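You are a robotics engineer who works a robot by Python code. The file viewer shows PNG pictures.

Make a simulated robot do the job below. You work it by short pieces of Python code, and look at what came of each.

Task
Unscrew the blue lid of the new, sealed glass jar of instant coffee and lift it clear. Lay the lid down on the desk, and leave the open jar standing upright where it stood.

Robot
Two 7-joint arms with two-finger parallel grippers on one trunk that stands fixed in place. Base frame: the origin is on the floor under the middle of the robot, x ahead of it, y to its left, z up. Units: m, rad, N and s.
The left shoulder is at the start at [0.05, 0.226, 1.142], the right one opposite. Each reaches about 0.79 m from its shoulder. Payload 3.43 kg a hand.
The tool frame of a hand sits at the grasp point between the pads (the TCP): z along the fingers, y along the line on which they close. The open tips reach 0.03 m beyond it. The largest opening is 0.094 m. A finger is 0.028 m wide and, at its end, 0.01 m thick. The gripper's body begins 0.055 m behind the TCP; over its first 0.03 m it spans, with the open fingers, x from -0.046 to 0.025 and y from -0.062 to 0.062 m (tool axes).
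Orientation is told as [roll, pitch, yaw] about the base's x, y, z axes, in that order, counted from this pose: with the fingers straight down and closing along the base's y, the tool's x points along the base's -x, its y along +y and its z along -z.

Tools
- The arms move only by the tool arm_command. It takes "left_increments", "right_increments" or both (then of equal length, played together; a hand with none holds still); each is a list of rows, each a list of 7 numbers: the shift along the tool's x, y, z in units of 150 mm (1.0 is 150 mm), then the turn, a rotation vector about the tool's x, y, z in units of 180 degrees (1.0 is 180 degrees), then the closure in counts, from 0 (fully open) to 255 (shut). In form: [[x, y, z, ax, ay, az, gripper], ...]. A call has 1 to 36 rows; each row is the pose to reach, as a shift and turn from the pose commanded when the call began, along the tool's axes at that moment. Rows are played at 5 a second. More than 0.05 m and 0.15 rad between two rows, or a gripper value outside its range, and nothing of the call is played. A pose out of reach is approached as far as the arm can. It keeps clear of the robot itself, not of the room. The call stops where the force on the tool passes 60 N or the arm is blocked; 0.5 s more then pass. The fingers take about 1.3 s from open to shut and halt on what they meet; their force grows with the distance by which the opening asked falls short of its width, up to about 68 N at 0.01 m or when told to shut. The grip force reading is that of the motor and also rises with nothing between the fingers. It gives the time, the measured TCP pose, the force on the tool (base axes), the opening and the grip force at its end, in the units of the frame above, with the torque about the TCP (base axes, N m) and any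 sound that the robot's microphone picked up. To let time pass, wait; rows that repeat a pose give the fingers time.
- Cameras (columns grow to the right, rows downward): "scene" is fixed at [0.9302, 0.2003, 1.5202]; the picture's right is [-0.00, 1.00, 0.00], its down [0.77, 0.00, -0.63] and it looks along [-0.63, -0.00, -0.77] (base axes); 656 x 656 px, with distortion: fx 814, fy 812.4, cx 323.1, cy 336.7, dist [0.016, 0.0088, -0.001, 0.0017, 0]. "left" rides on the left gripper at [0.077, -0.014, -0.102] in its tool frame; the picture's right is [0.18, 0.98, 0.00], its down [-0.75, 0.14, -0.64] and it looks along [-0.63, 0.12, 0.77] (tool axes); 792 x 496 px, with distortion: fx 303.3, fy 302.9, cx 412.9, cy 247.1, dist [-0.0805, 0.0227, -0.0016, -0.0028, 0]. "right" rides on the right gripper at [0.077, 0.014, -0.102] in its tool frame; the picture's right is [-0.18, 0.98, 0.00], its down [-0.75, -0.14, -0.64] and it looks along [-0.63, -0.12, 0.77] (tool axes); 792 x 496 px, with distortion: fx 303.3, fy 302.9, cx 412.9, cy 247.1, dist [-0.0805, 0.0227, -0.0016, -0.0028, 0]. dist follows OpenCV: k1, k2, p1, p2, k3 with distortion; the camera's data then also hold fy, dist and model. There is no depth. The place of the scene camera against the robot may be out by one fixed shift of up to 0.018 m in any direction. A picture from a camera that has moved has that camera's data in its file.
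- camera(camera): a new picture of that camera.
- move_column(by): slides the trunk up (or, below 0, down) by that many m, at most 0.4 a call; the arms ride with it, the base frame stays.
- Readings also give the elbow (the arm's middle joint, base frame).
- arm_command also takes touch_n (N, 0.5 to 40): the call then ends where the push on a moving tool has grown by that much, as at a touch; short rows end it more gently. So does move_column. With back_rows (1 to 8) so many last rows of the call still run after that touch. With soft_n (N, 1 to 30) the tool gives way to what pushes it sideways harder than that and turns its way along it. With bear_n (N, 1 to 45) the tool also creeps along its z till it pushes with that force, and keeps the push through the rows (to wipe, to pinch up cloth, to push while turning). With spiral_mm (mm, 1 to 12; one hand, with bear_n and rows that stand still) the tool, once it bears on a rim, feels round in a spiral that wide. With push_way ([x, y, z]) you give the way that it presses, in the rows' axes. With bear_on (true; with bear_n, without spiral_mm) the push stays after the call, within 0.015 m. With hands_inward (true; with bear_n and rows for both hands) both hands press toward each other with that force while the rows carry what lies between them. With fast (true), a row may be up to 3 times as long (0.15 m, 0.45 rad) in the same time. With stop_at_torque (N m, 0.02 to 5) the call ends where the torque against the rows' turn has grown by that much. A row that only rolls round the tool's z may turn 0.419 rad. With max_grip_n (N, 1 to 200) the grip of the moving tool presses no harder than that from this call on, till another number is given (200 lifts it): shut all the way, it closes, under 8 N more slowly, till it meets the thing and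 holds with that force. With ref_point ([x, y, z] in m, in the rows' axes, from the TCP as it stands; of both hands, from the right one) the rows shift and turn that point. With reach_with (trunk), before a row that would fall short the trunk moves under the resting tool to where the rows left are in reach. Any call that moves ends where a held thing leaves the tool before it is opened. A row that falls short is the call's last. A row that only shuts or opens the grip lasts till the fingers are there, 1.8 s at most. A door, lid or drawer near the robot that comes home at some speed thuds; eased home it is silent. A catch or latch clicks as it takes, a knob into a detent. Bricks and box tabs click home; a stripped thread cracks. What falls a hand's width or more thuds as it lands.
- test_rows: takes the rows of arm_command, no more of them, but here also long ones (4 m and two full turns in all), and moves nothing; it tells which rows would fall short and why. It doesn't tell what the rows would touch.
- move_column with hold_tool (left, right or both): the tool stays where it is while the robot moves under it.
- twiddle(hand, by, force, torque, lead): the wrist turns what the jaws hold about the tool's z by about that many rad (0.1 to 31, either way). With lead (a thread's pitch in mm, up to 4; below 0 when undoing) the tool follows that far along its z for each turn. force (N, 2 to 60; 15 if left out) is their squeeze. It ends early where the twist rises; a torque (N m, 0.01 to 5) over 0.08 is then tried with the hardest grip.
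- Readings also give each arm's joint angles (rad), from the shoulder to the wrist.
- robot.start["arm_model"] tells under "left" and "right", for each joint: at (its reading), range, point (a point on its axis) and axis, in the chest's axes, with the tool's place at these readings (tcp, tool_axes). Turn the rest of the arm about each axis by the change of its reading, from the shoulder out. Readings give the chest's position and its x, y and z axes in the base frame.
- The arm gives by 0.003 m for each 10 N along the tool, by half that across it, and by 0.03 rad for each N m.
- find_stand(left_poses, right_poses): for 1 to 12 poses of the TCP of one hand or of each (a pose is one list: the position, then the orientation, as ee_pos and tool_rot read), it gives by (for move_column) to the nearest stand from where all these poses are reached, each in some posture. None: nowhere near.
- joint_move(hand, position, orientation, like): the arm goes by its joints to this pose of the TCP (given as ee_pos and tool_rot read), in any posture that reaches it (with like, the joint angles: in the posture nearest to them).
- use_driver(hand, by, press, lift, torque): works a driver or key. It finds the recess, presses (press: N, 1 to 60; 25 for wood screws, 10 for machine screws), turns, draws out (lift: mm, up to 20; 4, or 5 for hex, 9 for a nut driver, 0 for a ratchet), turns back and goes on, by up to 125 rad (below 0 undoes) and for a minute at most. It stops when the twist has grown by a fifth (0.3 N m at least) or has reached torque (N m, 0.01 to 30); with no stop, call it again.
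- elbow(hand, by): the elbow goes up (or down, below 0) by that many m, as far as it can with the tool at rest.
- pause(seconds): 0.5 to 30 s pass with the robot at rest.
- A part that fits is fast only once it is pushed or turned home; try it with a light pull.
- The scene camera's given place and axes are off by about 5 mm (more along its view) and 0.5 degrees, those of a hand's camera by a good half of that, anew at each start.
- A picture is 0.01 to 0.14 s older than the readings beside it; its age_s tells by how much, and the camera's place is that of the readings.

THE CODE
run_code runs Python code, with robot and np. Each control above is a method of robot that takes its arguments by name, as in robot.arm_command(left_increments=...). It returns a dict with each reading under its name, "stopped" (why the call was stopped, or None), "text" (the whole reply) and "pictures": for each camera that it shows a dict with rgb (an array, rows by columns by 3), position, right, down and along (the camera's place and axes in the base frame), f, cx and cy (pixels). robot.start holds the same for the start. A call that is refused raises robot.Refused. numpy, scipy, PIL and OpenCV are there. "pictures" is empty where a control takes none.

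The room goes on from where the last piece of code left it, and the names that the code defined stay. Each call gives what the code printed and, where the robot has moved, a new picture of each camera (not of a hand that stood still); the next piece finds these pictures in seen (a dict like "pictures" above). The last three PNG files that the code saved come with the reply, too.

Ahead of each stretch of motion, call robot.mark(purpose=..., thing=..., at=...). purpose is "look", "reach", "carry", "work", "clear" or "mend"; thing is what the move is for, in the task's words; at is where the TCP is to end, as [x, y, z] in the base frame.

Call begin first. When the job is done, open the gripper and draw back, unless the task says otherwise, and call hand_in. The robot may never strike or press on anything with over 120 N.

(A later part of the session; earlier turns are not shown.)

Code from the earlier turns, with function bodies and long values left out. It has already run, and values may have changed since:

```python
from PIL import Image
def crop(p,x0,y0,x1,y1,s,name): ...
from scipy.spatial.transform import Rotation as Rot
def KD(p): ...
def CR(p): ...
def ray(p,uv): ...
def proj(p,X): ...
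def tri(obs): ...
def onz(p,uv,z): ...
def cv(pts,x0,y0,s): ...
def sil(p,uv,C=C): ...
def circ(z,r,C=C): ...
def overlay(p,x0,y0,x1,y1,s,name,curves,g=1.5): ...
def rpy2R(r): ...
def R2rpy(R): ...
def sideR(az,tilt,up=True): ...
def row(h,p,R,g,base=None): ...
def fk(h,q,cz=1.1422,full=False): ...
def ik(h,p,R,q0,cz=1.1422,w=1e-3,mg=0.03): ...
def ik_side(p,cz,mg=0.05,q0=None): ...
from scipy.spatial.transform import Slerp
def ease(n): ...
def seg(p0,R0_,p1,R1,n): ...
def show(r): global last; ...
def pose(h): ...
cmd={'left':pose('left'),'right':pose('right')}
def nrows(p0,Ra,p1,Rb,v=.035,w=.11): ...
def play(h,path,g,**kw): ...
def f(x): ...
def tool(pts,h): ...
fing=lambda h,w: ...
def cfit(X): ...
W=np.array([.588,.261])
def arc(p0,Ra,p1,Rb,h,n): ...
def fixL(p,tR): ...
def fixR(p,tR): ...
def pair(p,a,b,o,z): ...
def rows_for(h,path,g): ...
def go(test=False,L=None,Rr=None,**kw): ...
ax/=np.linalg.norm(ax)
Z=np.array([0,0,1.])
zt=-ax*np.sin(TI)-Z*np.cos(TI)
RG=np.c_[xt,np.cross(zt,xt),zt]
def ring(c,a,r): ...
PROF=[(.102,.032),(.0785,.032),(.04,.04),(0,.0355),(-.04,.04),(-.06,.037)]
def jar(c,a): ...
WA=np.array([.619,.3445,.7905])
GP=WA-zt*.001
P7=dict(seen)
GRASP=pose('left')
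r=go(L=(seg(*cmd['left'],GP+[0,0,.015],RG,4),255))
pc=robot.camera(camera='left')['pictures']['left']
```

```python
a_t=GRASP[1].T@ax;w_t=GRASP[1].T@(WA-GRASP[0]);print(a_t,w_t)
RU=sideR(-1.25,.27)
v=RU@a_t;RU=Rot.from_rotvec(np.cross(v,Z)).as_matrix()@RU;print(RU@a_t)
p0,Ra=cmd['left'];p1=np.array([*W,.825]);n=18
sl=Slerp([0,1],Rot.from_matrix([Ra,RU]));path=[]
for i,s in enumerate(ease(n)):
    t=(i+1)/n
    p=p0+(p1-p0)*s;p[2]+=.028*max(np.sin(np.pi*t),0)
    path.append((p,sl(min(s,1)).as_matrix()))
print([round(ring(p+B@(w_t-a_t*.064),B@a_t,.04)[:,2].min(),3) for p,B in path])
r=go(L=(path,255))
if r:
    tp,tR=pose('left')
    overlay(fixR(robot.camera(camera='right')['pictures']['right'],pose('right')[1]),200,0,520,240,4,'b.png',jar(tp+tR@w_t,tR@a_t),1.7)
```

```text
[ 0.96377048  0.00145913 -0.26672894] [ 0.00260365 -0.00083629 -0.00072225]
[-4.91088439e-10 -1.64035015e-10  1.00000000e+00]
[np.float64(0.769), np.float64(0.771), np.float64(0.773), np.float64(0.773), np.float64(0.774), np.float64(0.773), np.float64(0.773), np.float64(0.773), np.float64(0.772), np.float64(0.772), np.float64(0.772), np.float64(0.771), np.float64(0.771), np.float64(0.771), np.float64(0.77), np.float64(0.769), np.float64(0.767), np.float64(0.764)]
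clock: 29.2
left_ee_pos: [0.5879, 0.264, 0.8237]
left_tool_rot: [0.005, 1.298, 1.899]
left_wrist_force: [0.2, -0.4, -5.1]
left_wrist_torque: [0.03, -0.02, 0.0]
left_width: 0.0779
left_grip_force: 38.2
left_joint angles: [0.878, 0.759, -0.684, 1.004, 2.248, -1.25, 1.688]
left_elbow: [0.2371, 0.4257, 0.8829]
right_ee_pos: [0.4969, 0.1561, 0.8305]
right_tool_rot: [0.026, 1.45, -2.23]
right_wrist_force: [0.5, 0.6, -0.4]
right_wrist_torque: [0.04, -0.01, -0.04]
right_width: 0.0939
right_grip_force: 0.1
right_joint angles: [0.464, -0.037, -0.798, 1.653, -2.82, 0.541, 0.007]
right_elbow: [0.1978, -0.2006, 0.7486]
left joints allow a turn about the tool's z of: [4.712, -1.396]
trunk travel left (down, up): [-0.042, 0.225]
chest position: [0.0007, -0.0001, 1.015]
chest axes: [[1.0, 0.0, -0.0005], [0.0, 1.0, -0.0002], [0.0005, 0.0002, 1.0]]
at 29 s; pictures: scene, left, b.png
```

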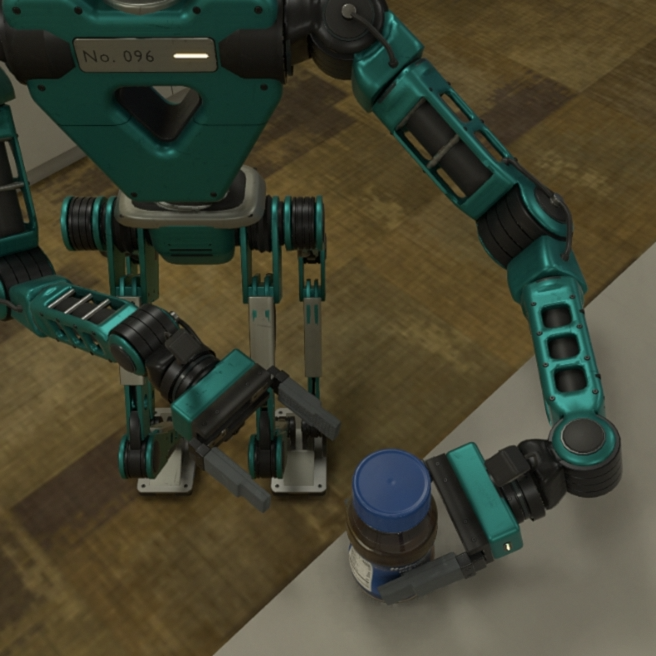

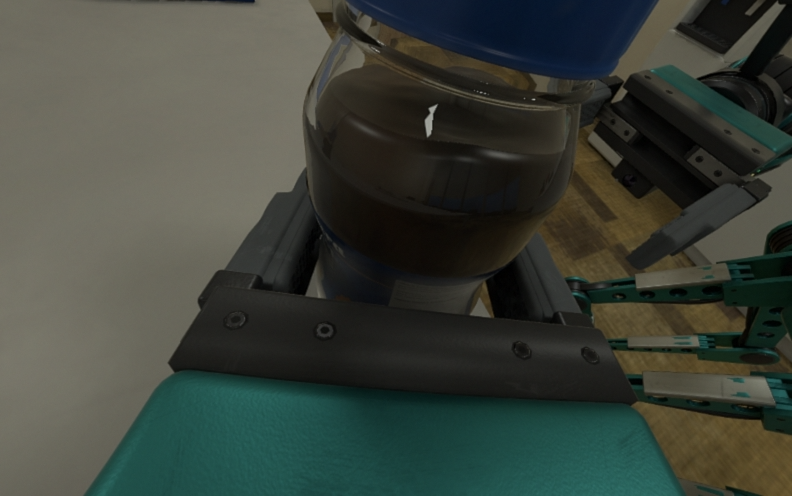

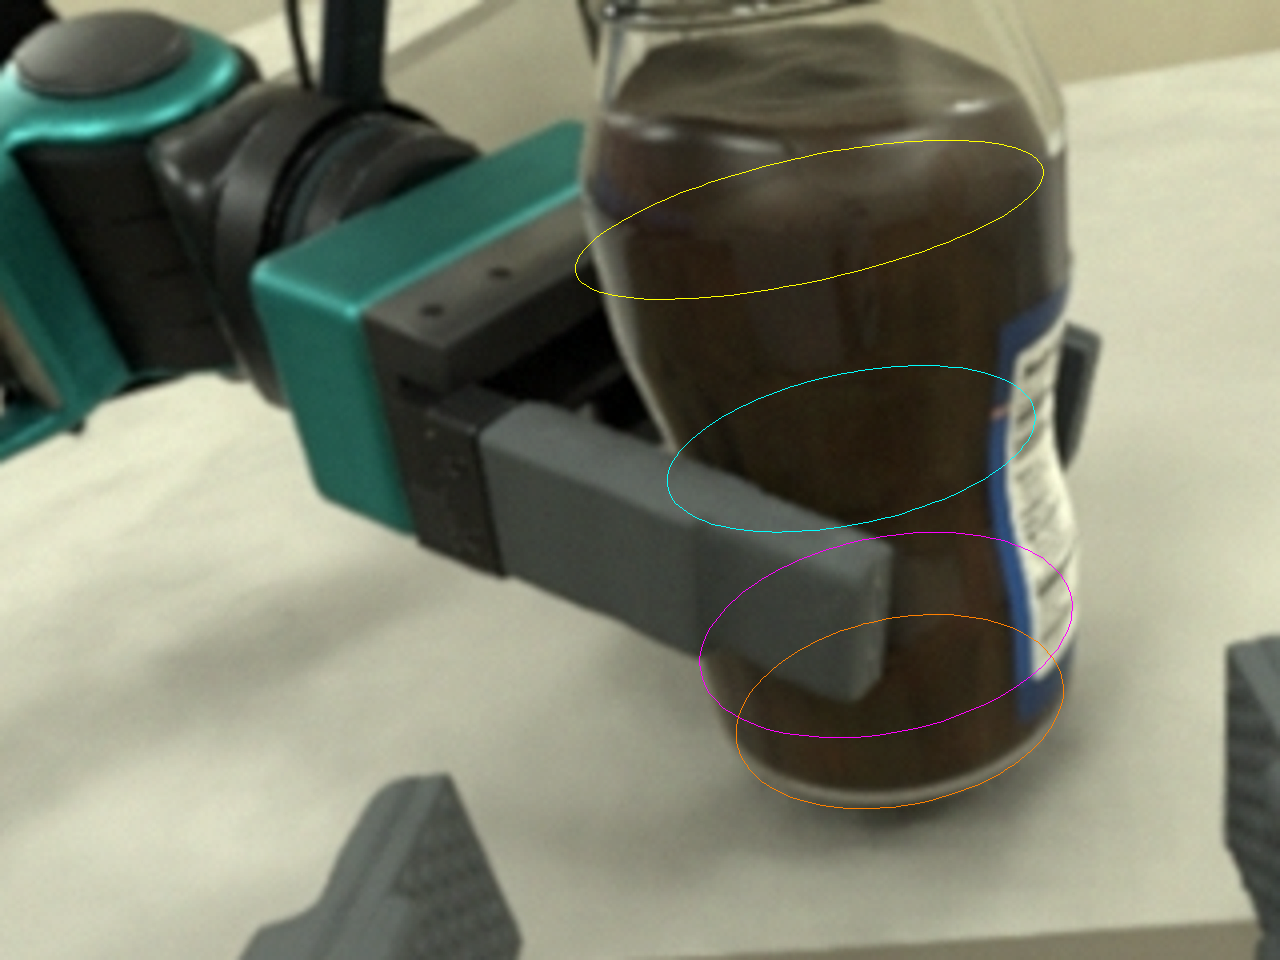

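```python
pr=fixR(robot.camera(camera='right')['pictures']['right'],pose('right')[1])
print(sil(pr,cv([[597,280],[1066,150],[1071,260],[706,690],[1078,570],[1074,660]],200,0,4),pose('left')[0][:2]))
RU2=Rot.from_rotvec(np.cross([np.cos(-1.25),np.sin(-1.25),0],Z)*.024).as_matrix()@RU
print(np.arcsin(-RU2[2,2]))
p0=cmd['left'][0]
path=[(np.array([W[0],W[1]-.001,z]),RU2) for z in (.821,.817,.814,.812,.810,.808,.806,.804,.802)]
robot.mark(purpose='mend',thing='coffee jar (set it upright on the desk, in reach of both hands)',at=[*map(float,W),.81])
r=go(L=(path,255),touch_n=4)
```

```text
[[ 0.0362  0.8646]
 [-0.0444  0.8691]
 [-0.0441  0.8526]
 [ 0.0394  0.7837]
 [-0.042   0.7945]
 [-0.04    0.7734]]
0.24599740893808722
clock: 31.4
left_ee_pos: [0.5893, 0.2635, 0.8089]
left_tool_rot: [0.005, 1.316, 1.898]
left_wrist_force: [0.6, 0.5, -3.7]
left_wrist_torque: [-0.01, 0.05, -0.02]
left_width: 0.0779
left_grip_force: 38.0
left_joint angles: [0.855, 0.733, -0.67, 0.96, 2.258, -1.26, 1.635]
left_elbow: [0.2346, 0.4188, 0.8731]
right_ee_pos: [0.4969, 0.156, 0.8304]
right_tool_rot: [0.026, 1.45, -2.23]
right_wrist_force: [0.1, -0.6, 0.1]
right_wrist_torque: [0.0, 0.0, -0.02]
right_width: 0.0939
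right_grip_force: 0.0
right_joint angles: [0.464, -0.037, -0.798, 1.653, -2.82, 0.541, 0.007]
right_elbow: [0.1978, -0.2006, 0.7486]
left joints allow a turn about the tool's z of: [4.712, -1.396]
trunk travel left (down, up): [-0.043, 0.224]
chest position: [0.0006, -0.0002, 1.0149]
chest axes: [[1.0, 0.0, -0.0004], [0.0, 1.0, -0.0002], [0.0004, 0.0002, 1.0]]
stopped in row 8 (left hand): the force on the tool changed by as much as was asked; the commanded pose now lies on the row's line, as far along as the tool got
at 31 s; pictures: scene, left
```

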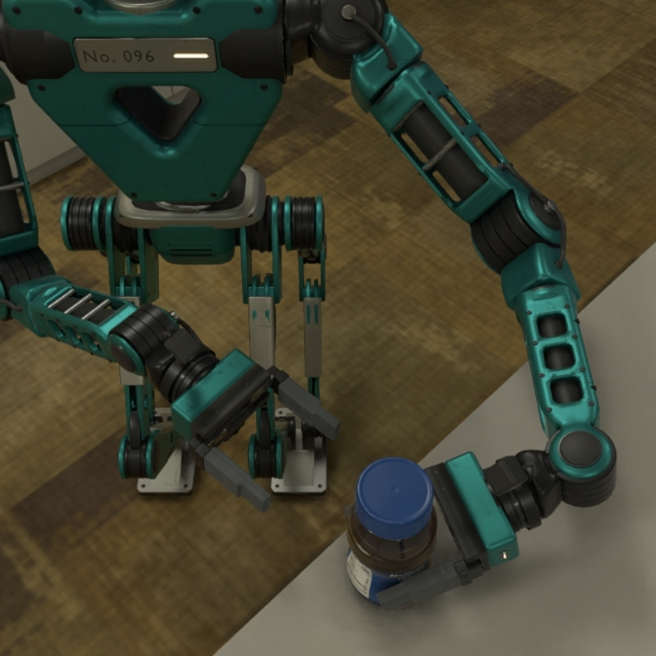

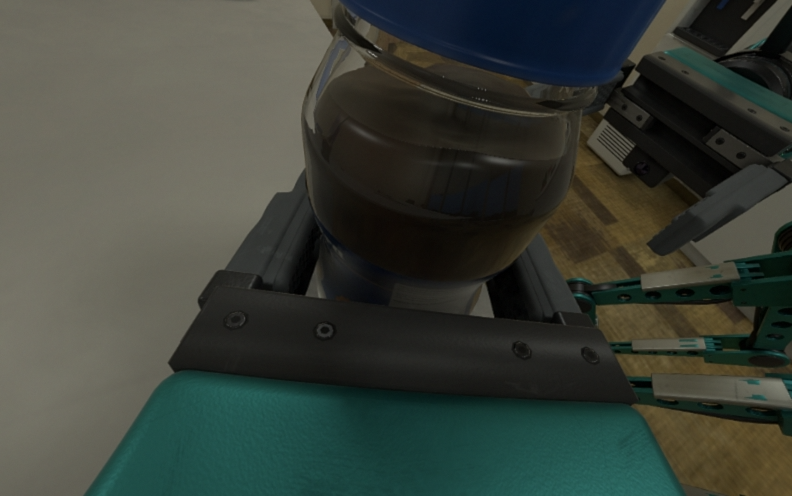

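```python
cmd['left']=(np.array([W[0],W[1]-.001,.8089]),RU2)
p0=cmd['left'][0]-[0,0,.0005]
ret=p0-RU2[:,2]*.075+[0,0,.015]
robot.mark(purpose='clear',thing='coffee jar, standing again',at=ret.tolist())
path=[(p0,RU2)]*3+seg(p0,RU2,ret,RU2,6)
r=go(L=(path,[35,0,0]+[0]*6))
pr=fixR(robot.camera(camera='right')['pictures']['right'],pose('right')[1])
pl=fixL(robot.camera(camera='left')['pictures']['left'],pose('left')[1])
J=np.array([.5895,.262,.811])
overlay(pr,280,0,520,240,4,'a.png',jar(J,Z),1.7)
overlay(pl,270,0,590,320,3,'b.png',jar(J,Z),1.7)
```

```text
clock: 34.5
left_ee_pos: [0.5655, 0.3324, 0.8393]
left_tool_rot: [-0.001, 1.319, 1.891]
left_wrist_force: [-0.1, -0.1, -0.2]
left_wrist_torque: [0.03, 0.0, -0.03]
left_width: 0.0939
left_grip_force: 0.1
left_joint angles: [0.857, 0.855, -0.604, 0.941, 2.302, -1.405, 1.637]
left_elbow: [0.2184, 0.4458, 0.8928]
right_ee_pos: [0.4967, 0.156, 0.8307]
right_tool_rot: [0.027, 1.45, -2.228]
right_wrist_force: [0.4, -0.6, -0.3]
right_wrist_torque: [0.01, 0.04, 0.01]
right_width: 0.0939
right_grip_force: 0.1
right_joint angles: [0.464, -0.037, -0.798, 1.653, -2.82, 0.541, 0.007]
right_elbow: [0.1978, -0.2006, 0.7486]
left joints allow a turn about the tool's z of: [4.712, -1.396]
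trunk travel left (down, up): [-0.043, 0.224]
chest position: [0.0003, -0.0003, 1.015]
chest axes: [[1.0, 0.0, 0.0], [0.0, 1.0, 0.0], [0.0, 0.0, 1.0]]
at 34 s; pictures: scene, left, a.png, b.png
```

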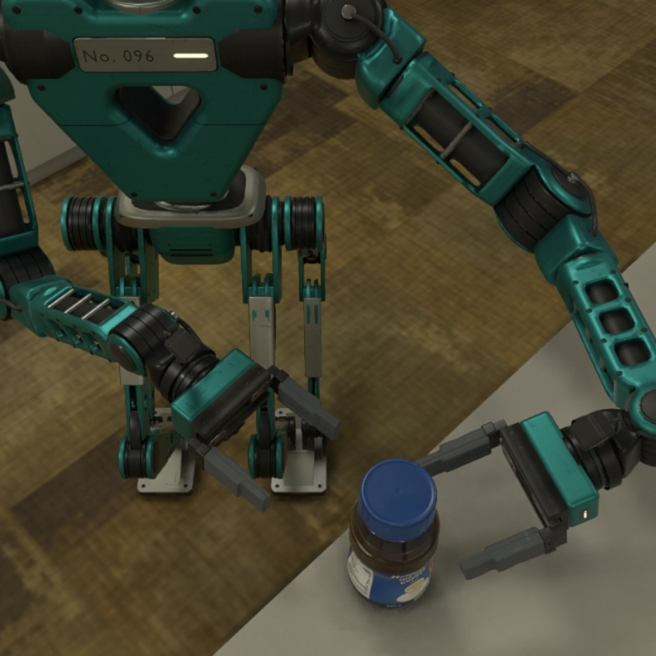

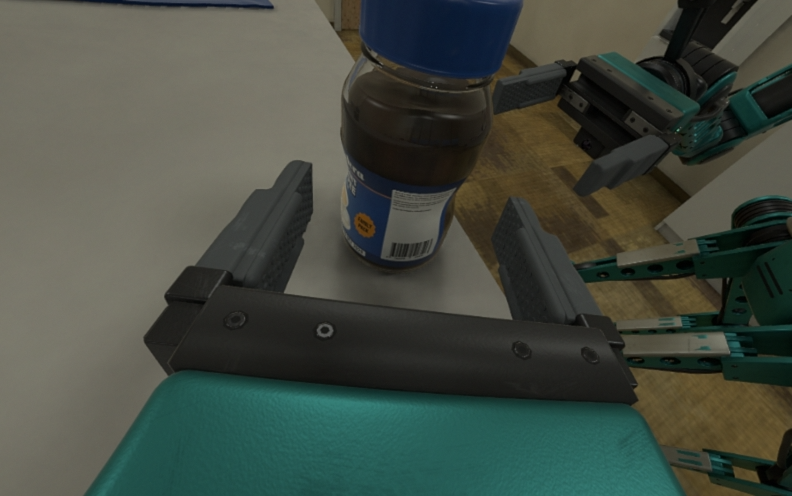

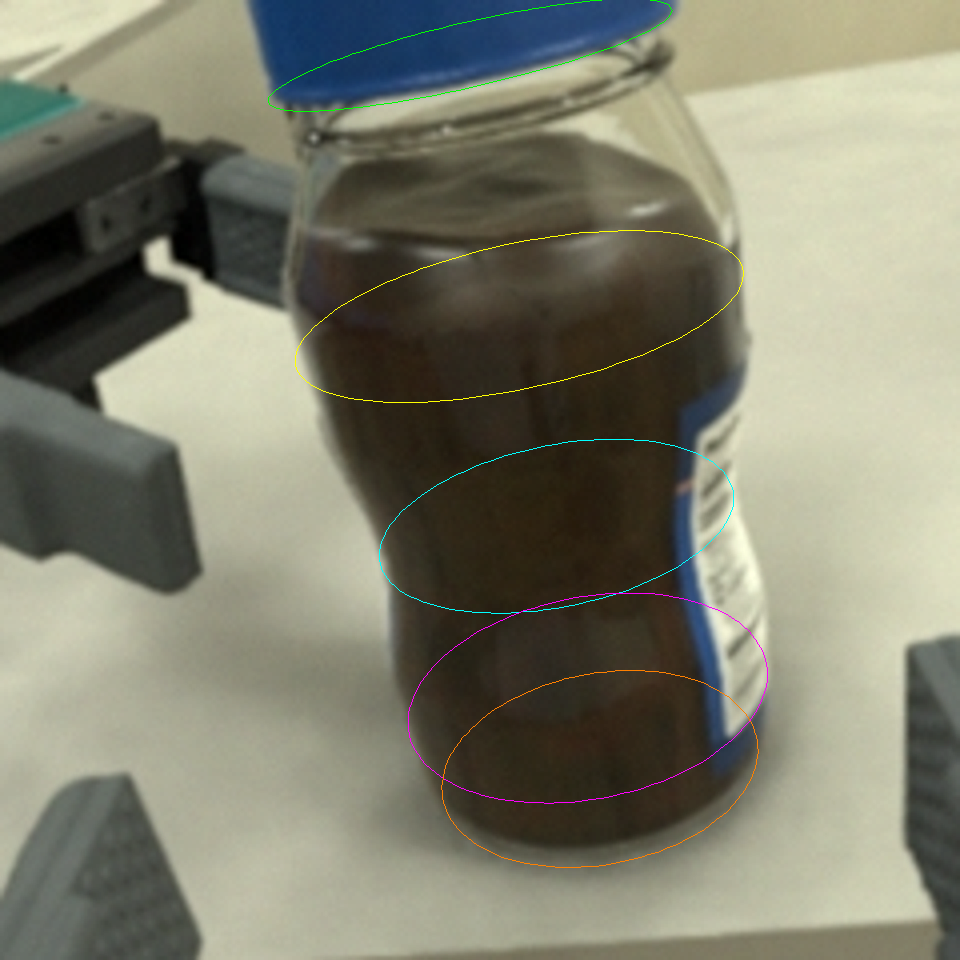

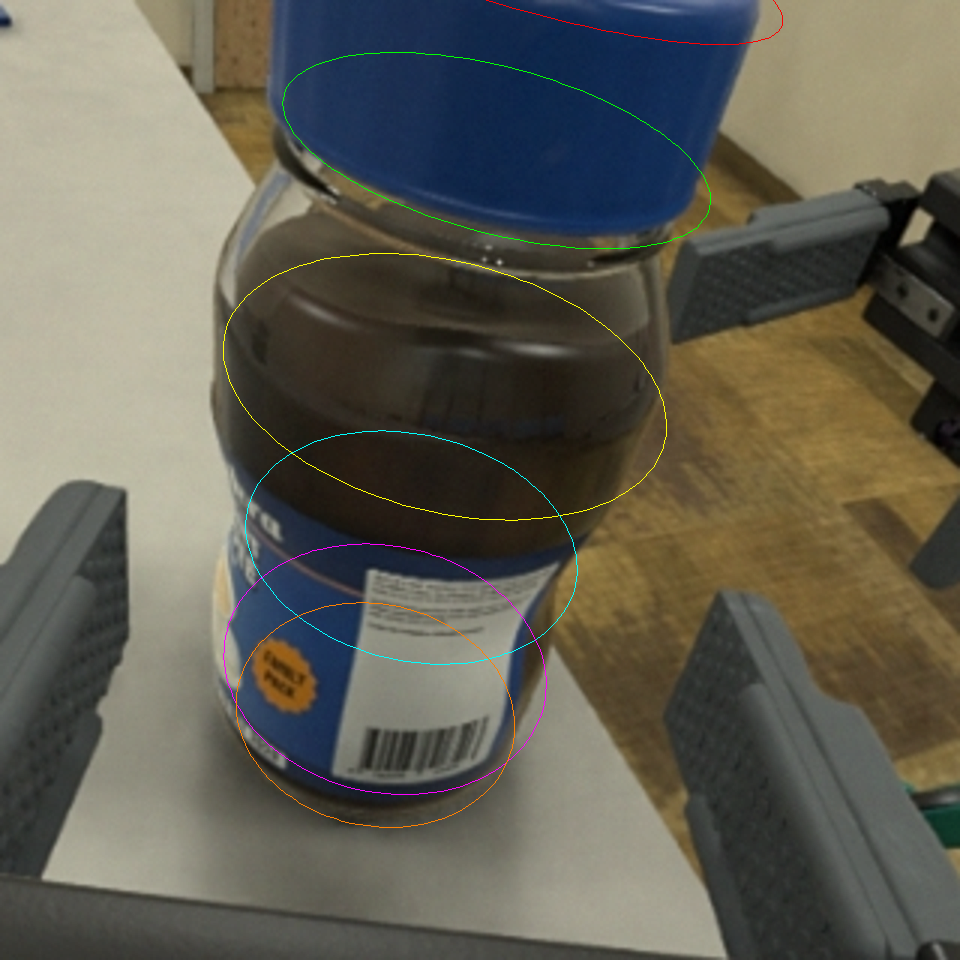

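```python
J=np.array([.591,.2635,.812])
import itertools
def box(x,y,z,n=4): return np.array(list(itertools.product(np.linspace(*x,n),np.linspace(*y,n),np.linspace(*z,n))))
HAND=np.r_[box((-.014,.014),(.047,.06),(-.055,.03)),box((-.014,.014),(-.06,-.047),(-.055,.03)),box((-.046,.025),(-.062,.062),(-.11,-.055),6),box((.055,.1),(-.035,.035),(-.13,-.09))]
def clear(p,B,J=J):
    X=p+HAND@B.T
    dr=np.maximum(np.linalg.norm(X[:,:2]-J[:2],axis=1)-.04,0);dz_=np.maximum(X[:,2]-.917,0)
    return round(float(np.hypot(dr,dz_).min()),3),round(float(X[:,2].min()),3)
p0,Ra=cmd['left'];e0=R2rpy(Ra);print(e0)
YW=-3.24
top=np.array([J[0],J[1],.965])
n=22;pathL=[]
sm=lambda t:(lambda u:3*u*u-2*u**3)(float(np.clip(t,0,1)))
for i in range(1,n+1):
    t=i/n;s=.4*t+.6*sm(t)
    c1=p0+[-.005,.015,.11];c2=top+[-.015,.05,.025]
    p=(1-s)**3*p0+3*s*(1-s)**2*c1+3*s*s*(1-s)*c2+s**3*top
    u_=np.clip((t-.12)/.88,0,1);ph=(e0[2]-YW)*(.4*u_+.6*sm(u_))
    pathL.append((p,rpy2R([e0[0]*(1-s),e0[1]*(1-sm(t/.8)),e0[2]])@Rot.from_rotvec([0,0,ph]).as_matrix()))
print([clear(*x) for x in pathL])
RR2=sideR(.91,.13)
HR=J-RR2[:,2]*.006+[0,0,.002]
mid=HR-RR2[:,2]*.085
pathR=[cmd['right']]*14+seg(*cmd['right'],mid,RR2,8)
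print(HR,mid,[clear(*x) for x in pathR[-3:]])
go(test=True,L=(pathL,0),Rr=(pathR,0))
for b in (0,.003,.006,.009):
    print(b,end=' ');go(test=True,Rr=(pathR[14:]+seg(mid,RR2,J-RR2[:,2]*b+[0,0,.002],RR2,7),0))
print(np.array(rows_for('left',pathL,0)).round(2))
```

```text
[0.00598991 1.32479441 1.89736722]
[(0.018, 0.818), (0.019, 0.83), (0.018, 0.841), (0.015, 0.845), (0.008, 0.846), (0.001, 0.849), (0.004, 0.854), (0.013, 0.863), (0.023, 0.876), (0.025, 0.889), (0.023, 0.903), (0.024, 0.917), (0.025, 0.929), (0.028, 0.937), (0.026, 0.939), (0.026, 0.941), (0.025, 0.942), (0.024, 0.941), (0.023, 0.94), (0.021, 0.938), (0.02, 0.937), (0.019, 0.935)]
[0.5873486  0.25880295 0.8147778 ] [0.53562041 0.19226139 0.82579671] [(0.043, 0.788), (0.038, 0.788), (0.035, 0.787)]
TEST: every row is in reach
0 TEST: every row is in reach
0.003 TEST: every row is in reach
0.006 TEST: every row is in reach
0.009 TEST: every row is in reach
[[ 0.04  0.   -0.02  0.   -0.   -0.    0.  ]
 [ 0.1  -0.   -0.04  0.   -0.02 -0.    0.  ]
 [ 0.17 -0.   -0.06 -0.   -0.03  0.01  0.  ]
 [ 0.24 -0.   -0.09 -0.   -0.06  0.06  0.  ]
 [ 0.32 -0.   -0.11 -0.02 -0.08  0.12  0.  ]
 [ 0.39 -0.   -0.12 -0.03 -0.11  0.19  0.  ]
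 [ 0.47 -0.01 -0.14 -0.06 -0.14  0.27  0.  ]
 [ 0.55 -0.01 -0.14 -0.1  -0.16  0.35  0.  ]
 [ 0.62 -0.01 -0.14 -0.16 -0.18  0.44  0.  ]
 [ 0.68 -0.01 -0.13 -0.22 -0.18  0.53  0.  ]
 [ 0.74 -0.02 -0.12 -0.3  -0.17  0.62  0.  ]
 [ 0.79 -0.02 -0.1  -0.38 -0.14  0.7   0.  ]
 [ 0.83 -0.02 -0.07 -0.47 -0.08  0.77  0.  ]
 [ 0.87 -0.02 -0.04 -0.56 -0.    0.83  0.  ]
 [ 0.89 -0.02  0.   -0.63  0.1   0.88  0.  ]
 [ 0.91 -0.03  0.04 -0.69  0.23  0.91  0.  ]
 [ 0.92 -0.03  0.08 -0.72  0.37  0.93  0.  ]
 [ 0.92 -0.03  0.12 -0.73  0.52  0.94  0.  ]
 [ 0.92 -0.03  0.16 -0.73  0.66  0.93  0.  ]
 [ 0.92 -0.03  0.2  -0.71  0.8   0.91  0.  ]
 [ 0.92 -0.03  0.23 -0.68  0.91  0.87  0.  ]
 [ 0.91 -0.02  0.25 -0.65  1.    0.84  0.  ]]
at 34 s; pictures: scene
```

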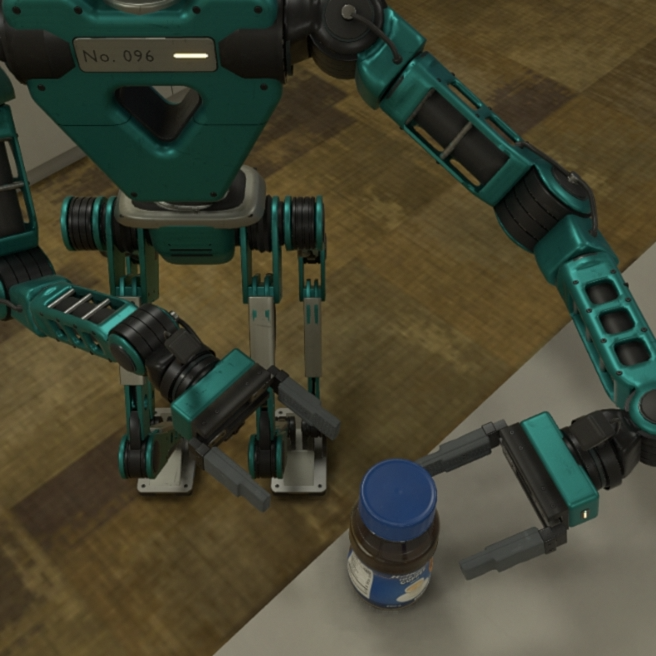

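```python
top=np.array([J[0],J[1],.97])
pathL=[]
for i in range(1,n+1):
    t=i/n;s=.4*t+.6*sm(t)
    c1=p0+[-.02,.06,.11];c2=top+[-.02,.065,.035]
    p=(1-s)**3*p0+3*s*(1-s)**2*c1+3*s*s*(1-s)*c2+s**3*top
    u_=np.clip((t-.12)/.88,0,1);ph=(e0[2]-YW)*(.4*u_+.6*sm(u_))
    pathL.append((p,rpy2R([e0[0]*(1-s),e0[1]*(1-sm(t/.8)),e0[2]])@Rot.from_rotvec([0,0,ph]).as_matrix()))
cl=[clear(*x)[0] for x in pathL];print(cl);assert min(cl)>=.018
robot.mark(purpose='reach',thing='blue lid (left hand) and jar body (right hand)',at=[float(J[0]),float(J[1]),.919])
r=go(L=(pathL,0),Rr=(pathR,0),fast=True)
pr=fixR(robot.camera(camera='right')['pictures']['right'],pose('right')[1])
pl=fixL(robot.camera(camera='left')['pictures']['left'],pose('left')[1])
overlay(pr,240,0,560,280,3,'a.png',jar(J,Z),1.7)
overlay(pl,290,20,540,260,4,'b.png',jar(J,Z),1.7)
```

```text
[0.02, 0.023, 0.026, 0.025, 0.022, 0.016, 0.017, 0.021, 0.027, 0.031, 0.032, 0.034, 0.036, 0.04, 0.035, 0.035, 0.033, 0.032, 0.03, 0.028, 0.025, 0.024]
Traceback (most recent call last):
  File "code28", line 10, in <module>
    cl=[clear(*x)[0] for x in pathL];print(cl);assert min(cl)>=.018
                                                      ^^^^^^^^^^^^^
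AssertionError
at 34 s; pictures: none, as the robot has not moved
```

```python
pathL=[]
for i in range(1,n+1):
    t=i/n;s=.4*t+.6*sm(t)
    c1=p0+[-.025,.075,.11];c2=top+[-.02,.07,.035]
    p=(1-s)**3*p0+3*s*(1-s)**2*c1+3*s*s*(1-s)*c2+s**3*top
    u_=np.clip((t-.12)/.88,0,1);ph=(e0[2]-YW)*(.4*u_+.6*sm(u_))
    pathL.append((p,rpy2R([e0[0]*(1-s),e0[1]*(1-sm(t/.8)),e0[2]])@Rot.from_rotvec([0,0,ph]).as_matrix()))
cl=[clear(*x)[0] for x in pathL];print(cl);assert min(cl)>=.018
robot.mark(purpose='reach',thing='blue lid (left hand) and jar body (right hand)',at=[float(J[0]),float(J[1]),.919])
r=go(L=(pathL,0),Rr=(pathR,0),fast=True)
pr=fixR(robot.camera(camera='right')['pictures']['right'],pose('right')[1])
pl=fixL(robot.camera(camera='left')['pictures']['left'],pose('left')[1])
overlay(pr,240,0,560,280,3,'a.png',jar(J,Z),1.7)
overlay(pl,290,20,540,260,4,'b.png',jar(J,Z),1.7)
```

```text
[0.021, 0.025, 0.029, 0.029, 0.027, 0.022, 0.021, 0.025, 0.029, 0.032, 0.034, 0.035, 0.038, 0.042, 0.036, 0.035, 0.033, 0.032, 0.03, 0.028, 0.025, 0.024]
clock: 39.3
left_ee_pos: [0.5916, 0.2654, 0.9699]
left_tool_rot: [-0.009, 0.005, 3.046]
left_wrist_force: [-0.1, -0.4, -0.2]
left_wrist_torque: [0.03, -0.04, -0.02]
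left_width: 0.0939
left_grip_force: 0.1
left_joint angles: [1.731, 0.475, -1.323, 0.85, 1.454, -1.906, -2.864]
left_elbow: [0.3255, 0.3486, 1.0634]
right_ee_pos: [0.5348, 0.1934, 0.8236]
right_tool_rot: [0.015, 1.442, -2.213]
right_wrist_force: [-1.1, -0.7, 0.5]
right_wrist_torque: [-0.03, 0.01, 0.0]
right_width: 0.0939
right_grip_force: 0.1
right_joint angles: [0.616, -0.122, -0.834, 1.381, -2.714, 0.435, -0.038]
right_elbow: [0.2353, -0.1746, 0.779]
left joints allow a turn about the tool's z of: [0.0, -5.76]
right joints allow a turn about the tool's z of: [0.698, -3.316]
trunk travel left (down, up): [-0.043, 0.224]
chest position: [0.0003, -0.0003, 1.0149]
chest axes: [[1.0, 0.0, 0.0001], [0.0, 1.0, 0.0], [-0.0001, 0.0, 1.0]]
at 39 s; pictures: scene, right, left, a.png, b.png
```

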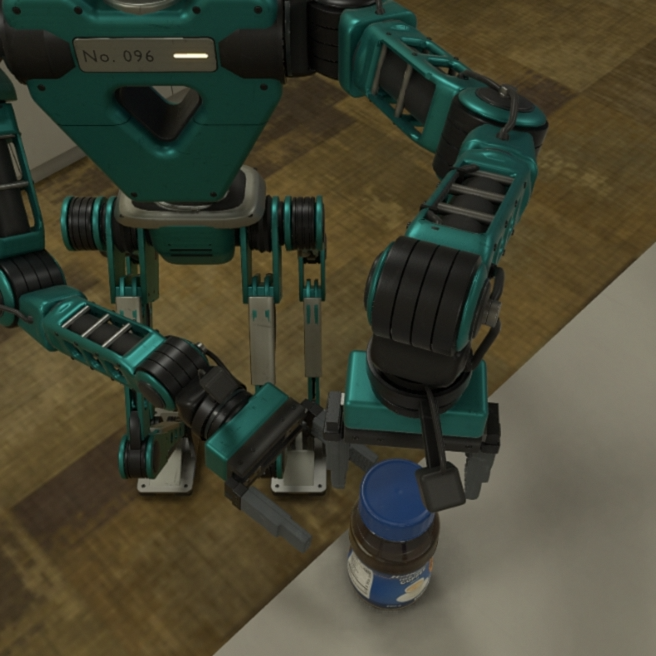

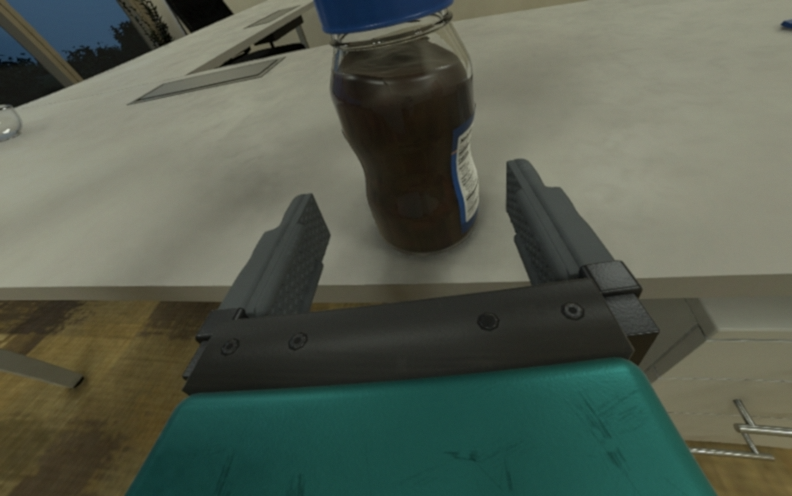

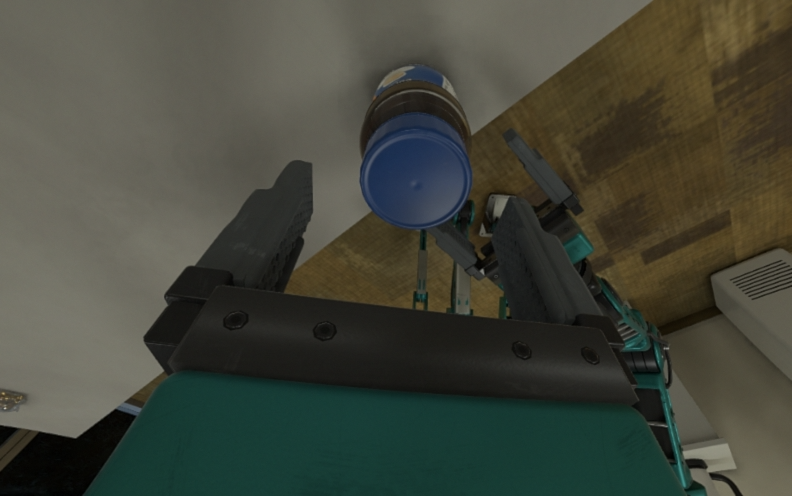

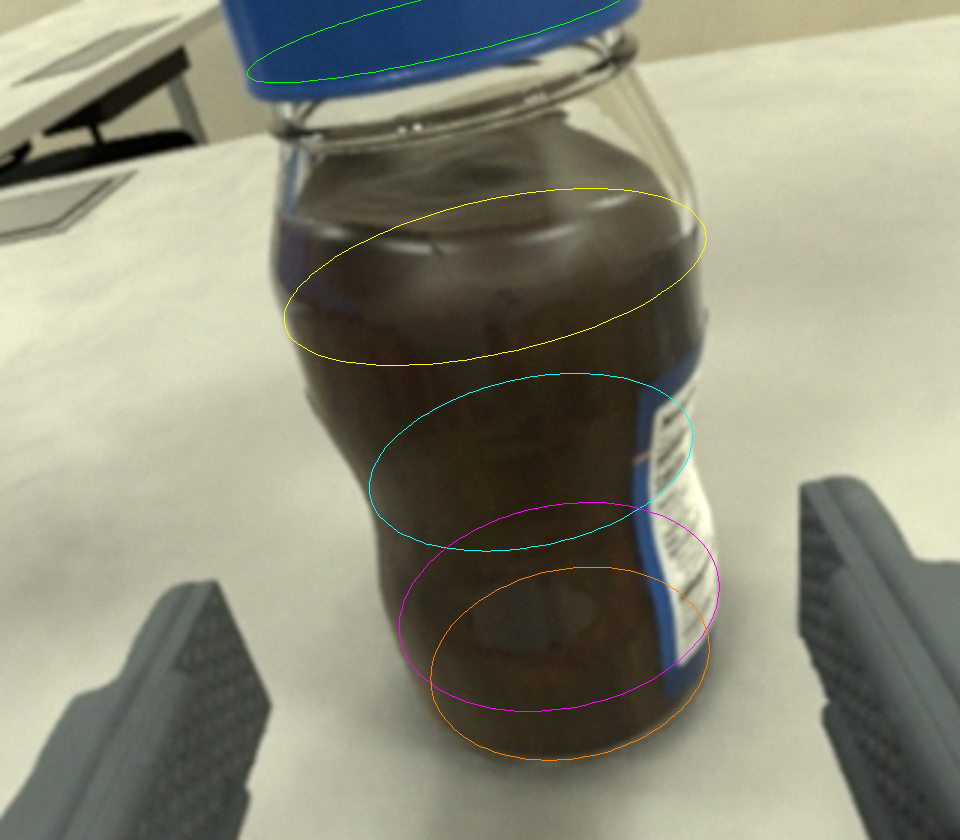

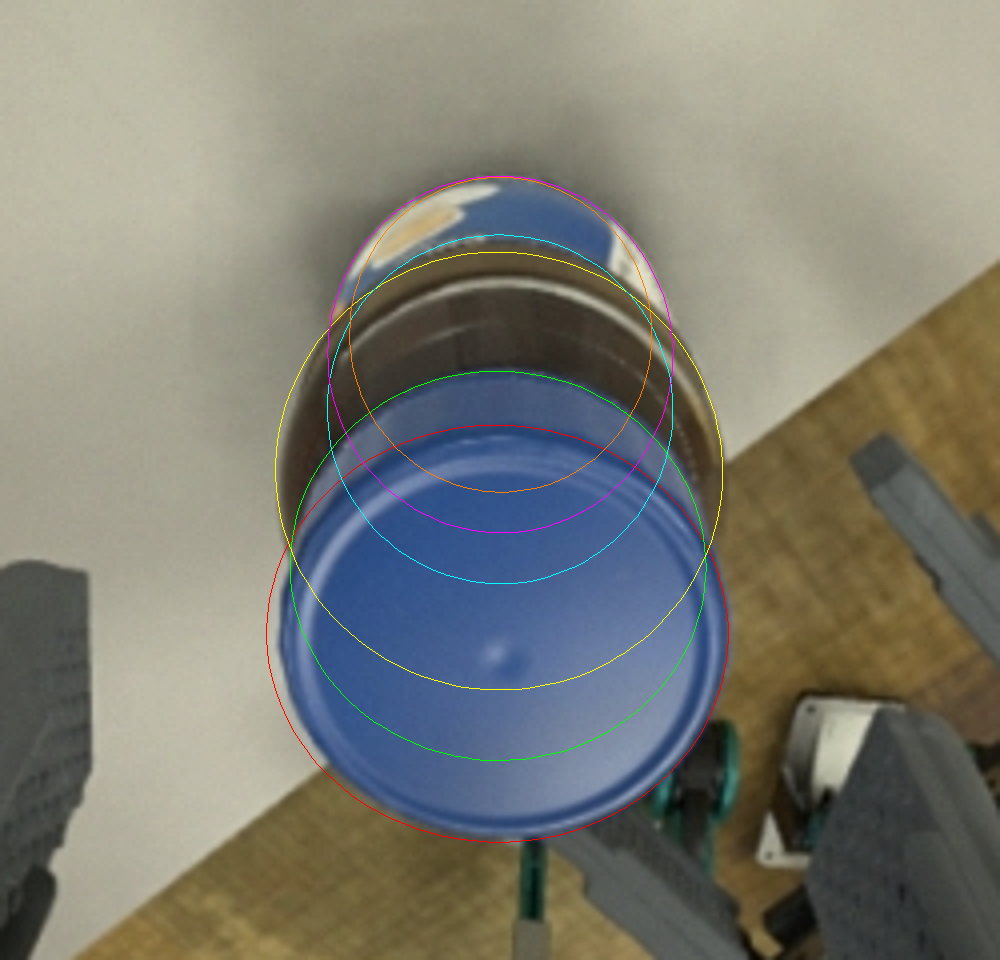

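```python
J=np.array([.590,.2632,.811])
HR=J-RR2[:,2]*.004+[0,0,.004]
RT=rpy2R([0,0,-3.2])
GL=np.array([J[0],J[1],.9165])
robot.mark(purpose='reach',thing='jar body (right hand) and blue lid (left hand)',at=HR.tolist())
r=go(L=(seg(*cmd['left'],GL,RT,8),0),Rr=(seg(*cmd['right'],HR,RR2,8),0))
if r and r['stopped'] is None and np.linalg.norm(r['right_wrist_force'])<3 and np.linalg.norm(np.array(r['right_ee_pos'])-HR)<.005:
    r=go(Rr=([cmd['right']],255),max_grip_n=60)
pl=fixL(robot.camera(camera='left')['pictures']['left'],pose('left')[1])
overlay(pl,280,50,550,300,4,'b.png',jar(J,Z),1.7)
```

```text
clock: 41.4
left_ee_pos: [0.5914, 0.2649, 0.9144]
left_tool_rot: [-0.011, 0.002, 3.088]
left_wrist_force: [-0.5, -0.3, 0.5]
left_wrist_torque: [-0.03, 0.0, 0.0]
left_width: 0.0939
left_grip_force: 0.0
left_joint angles: [1.621, 0.524, -1.316, 0.955, 1.433, -1.827, -2.777]
left_elbow: [0.3209, 0.3592, 1.0322]
right_ee_pos: [0.5869, 0.261, 0.8133]
right_tool_rot: [0.016, 1.44, -2.214]
right_wrist_force: [-0.1, 0.0, -0.3]
right_wrist_torque: [0.0, 0.02, 0.01]
right_width: 0.0939
right_grip_force: 0.0
right_joint angles: [0.909, -0.333, -0.972, 0.782, -2.473, 0.148, -0.103]
right_elbow: [0.2812, -0.1096, 0.8536]
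left joints allow a turn about the tool's z of: [0.175, -5.76]
right joints allow a turn about the tool's z of: [0.175, -3.491]
trunk travel left (down, up): [-0.043, 0.224]
chest position: [0.0003, -0.0003, 1.0149]
chest axes: [[1.0, 0.0, 0.0001], [0.0, 1.0, 0.0001], [-0.0001, -0.0001, 1.0]]
clock: 42.7
left_ee_pos: [0.5915, 0.2649, 0.9146]
left_tool_rot: [-0.011, 0.002, 3.088]
left_wrist_force: [0.5, 0.9, 0.8]
left_mean force: [0.02, -0.13, 0.0]
left_wrist_torque: [0.01, 0.04, 0.0]
left_width: 0.0939
left_grip_force: 0.2
left_joint angles: [1.621, 0.524, -1.316, 0.955, 1.433, -1.827, -2.777]
left_elbow: [0.3209, 0.3592, 1.0322]
right_ee_pos: [0.5866, 0.2612, 0.8134]
right_tool_rot: [0.008, 1.442, -2.22]
right_wrist_force: [0.3, -0.3, 0.0]
right_mean force: [0.29, -0.33, -0.07]
right_wrist_torque: [0.04, 0.04, 0.0]
right_width: 0.0769
right_grip_force: 59.4
right_joint angles: [0.909, -0.332, -0.976, 0.778, -2.468, 0.143, -0.103]
right_elbow: [0.2812, -0.1096, 0.8536]
right joints allow a turn about the tool's z of: [0.175, -3.491]
trunk travel left (down, up): [-0.043, 0.224]
chest position: [0.0003, -0.0003, 1.0148]
chest axes: [[1.0, 0.0, 0.0], [0.0, 1.0, 0.0], [0.0, 0.0, 1.0]]
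at 43 s; pictures: scene, right, left, b.png
```

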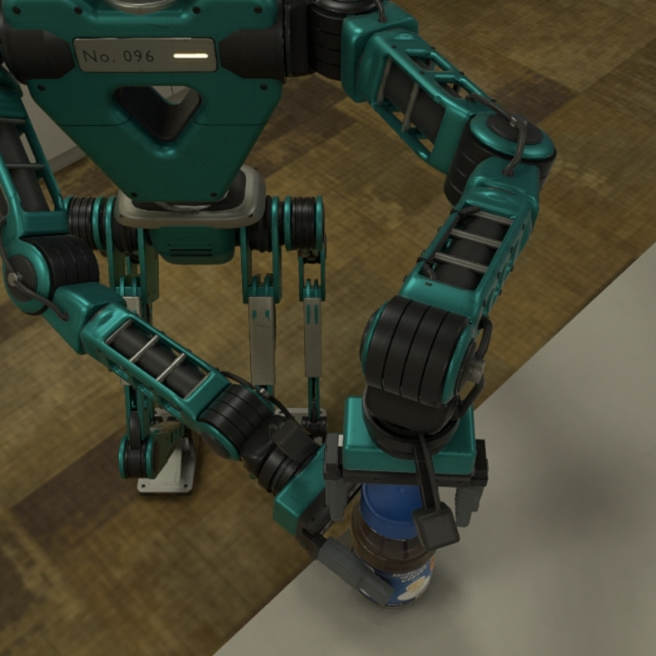

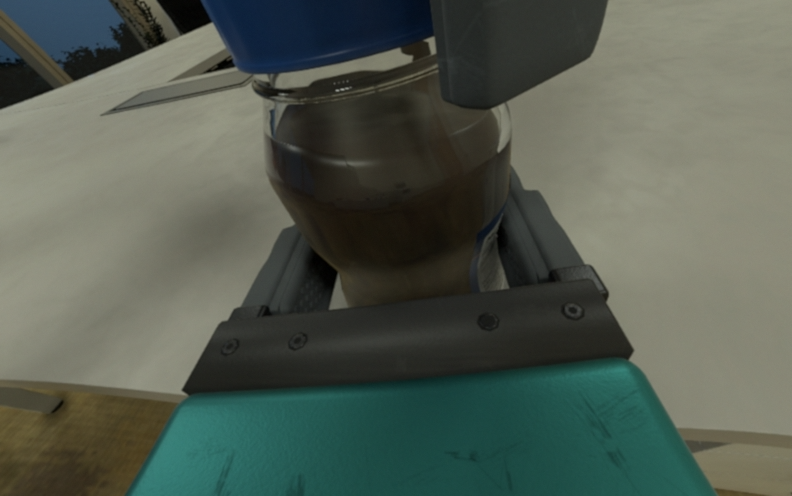

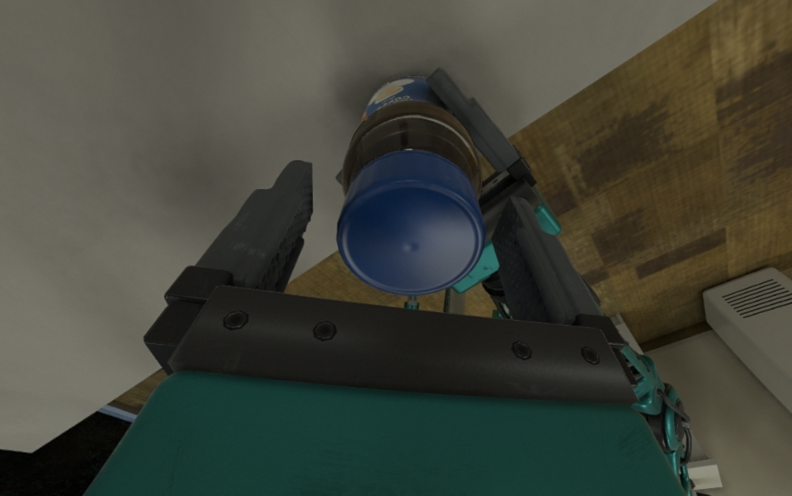

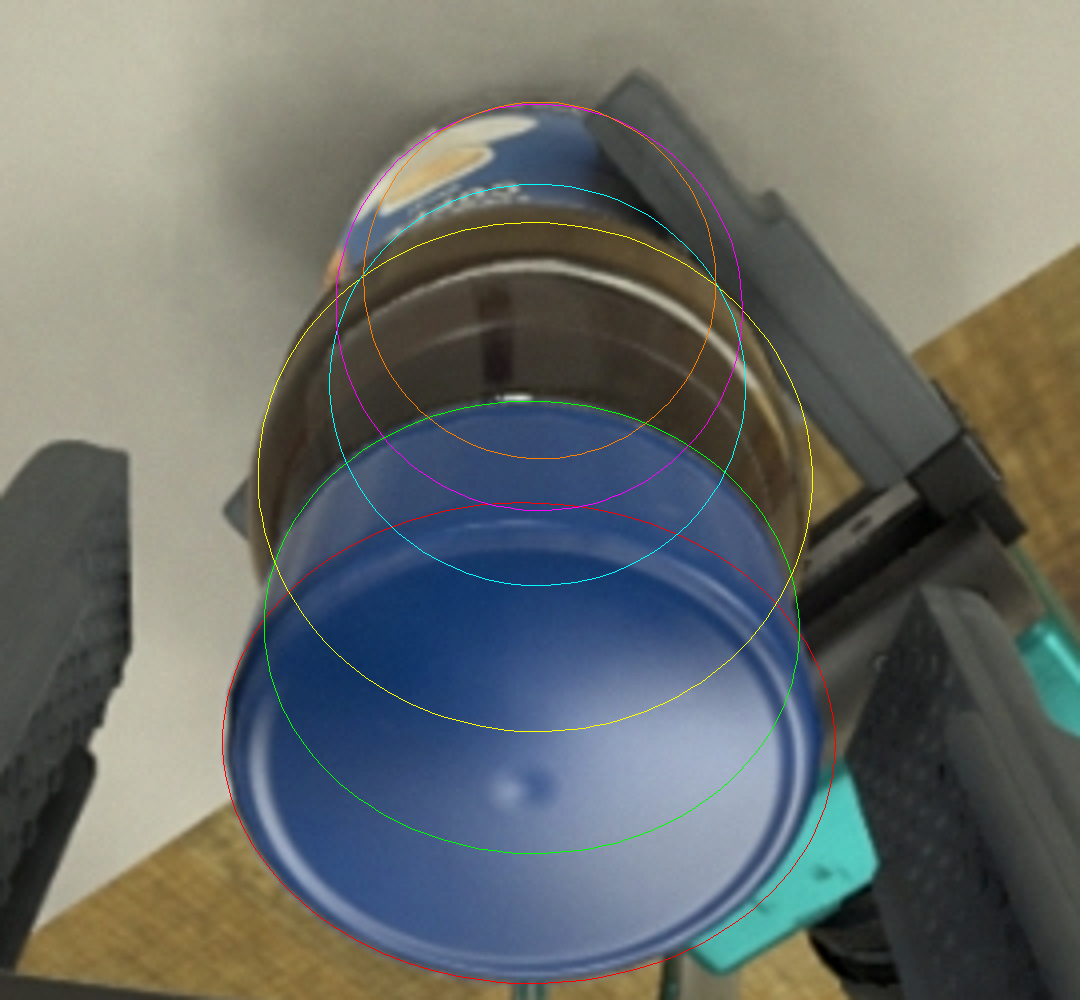

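```python
P8=dict(seen)
GL=GL+[-.0015,-.0012,.001]
robot.mark(purpose='reach',thing='blue lid',at=GL.tolist())
r=go(L=([(GL,RT)]*2,[40,255]),max_grip_n=35)
crop(robot.camera(camera='right')['pictures']['right'],170,0,620,250,3,'a.png')
```

```text
clock: 44.6
left_ee_pos: [0.589, 0.265, 0.9163]
left_tool_rot: [-0.009, 0.001, 3.086]
left_wrist_force: [0.3, -2.2, -0.5]
left_wrist_torque: [-0.05, 0.0, 0.01]
left_width: 0.066
left_grip_force: 30.1
left_joint angles: [1.621, 0.527, -1.314, 0.962, 1.435, -1.829, -2.773]
left_elbow: [0.3197, 0.3599, 1.0327]
right_ee_pos: [0.5866, 0.2615, 0.8135]
right_tool_rot: [0.024, 1.436, -2.202]
right_wrist_force: [-0.9, 1.2, 0.0]
right_wrist_torque: [-0.13, 0.0, 0.03]
right_width: 0.0767
right_grip_force: 58.2
right_joint angles: [0.911, -0.333, -0.976, 0.778, -2.471, 0.147, -0.103]
right_elbow: [0.2812, -0.1096, 0.8536]
left joints allow a turn about the tool's z of: [0.175, -5.76]
trunk travel left (down, up): [-0.043, 0.224]
chest position: [0.0003, -0.0004, 1.0149]
chest axes: [[1.0, 0.0, 0.0], [0.0, 1.0, 0.0001], [0.0, -0.0001, 1.0]]
at 45 s; pictures: scene, left, a.png
```

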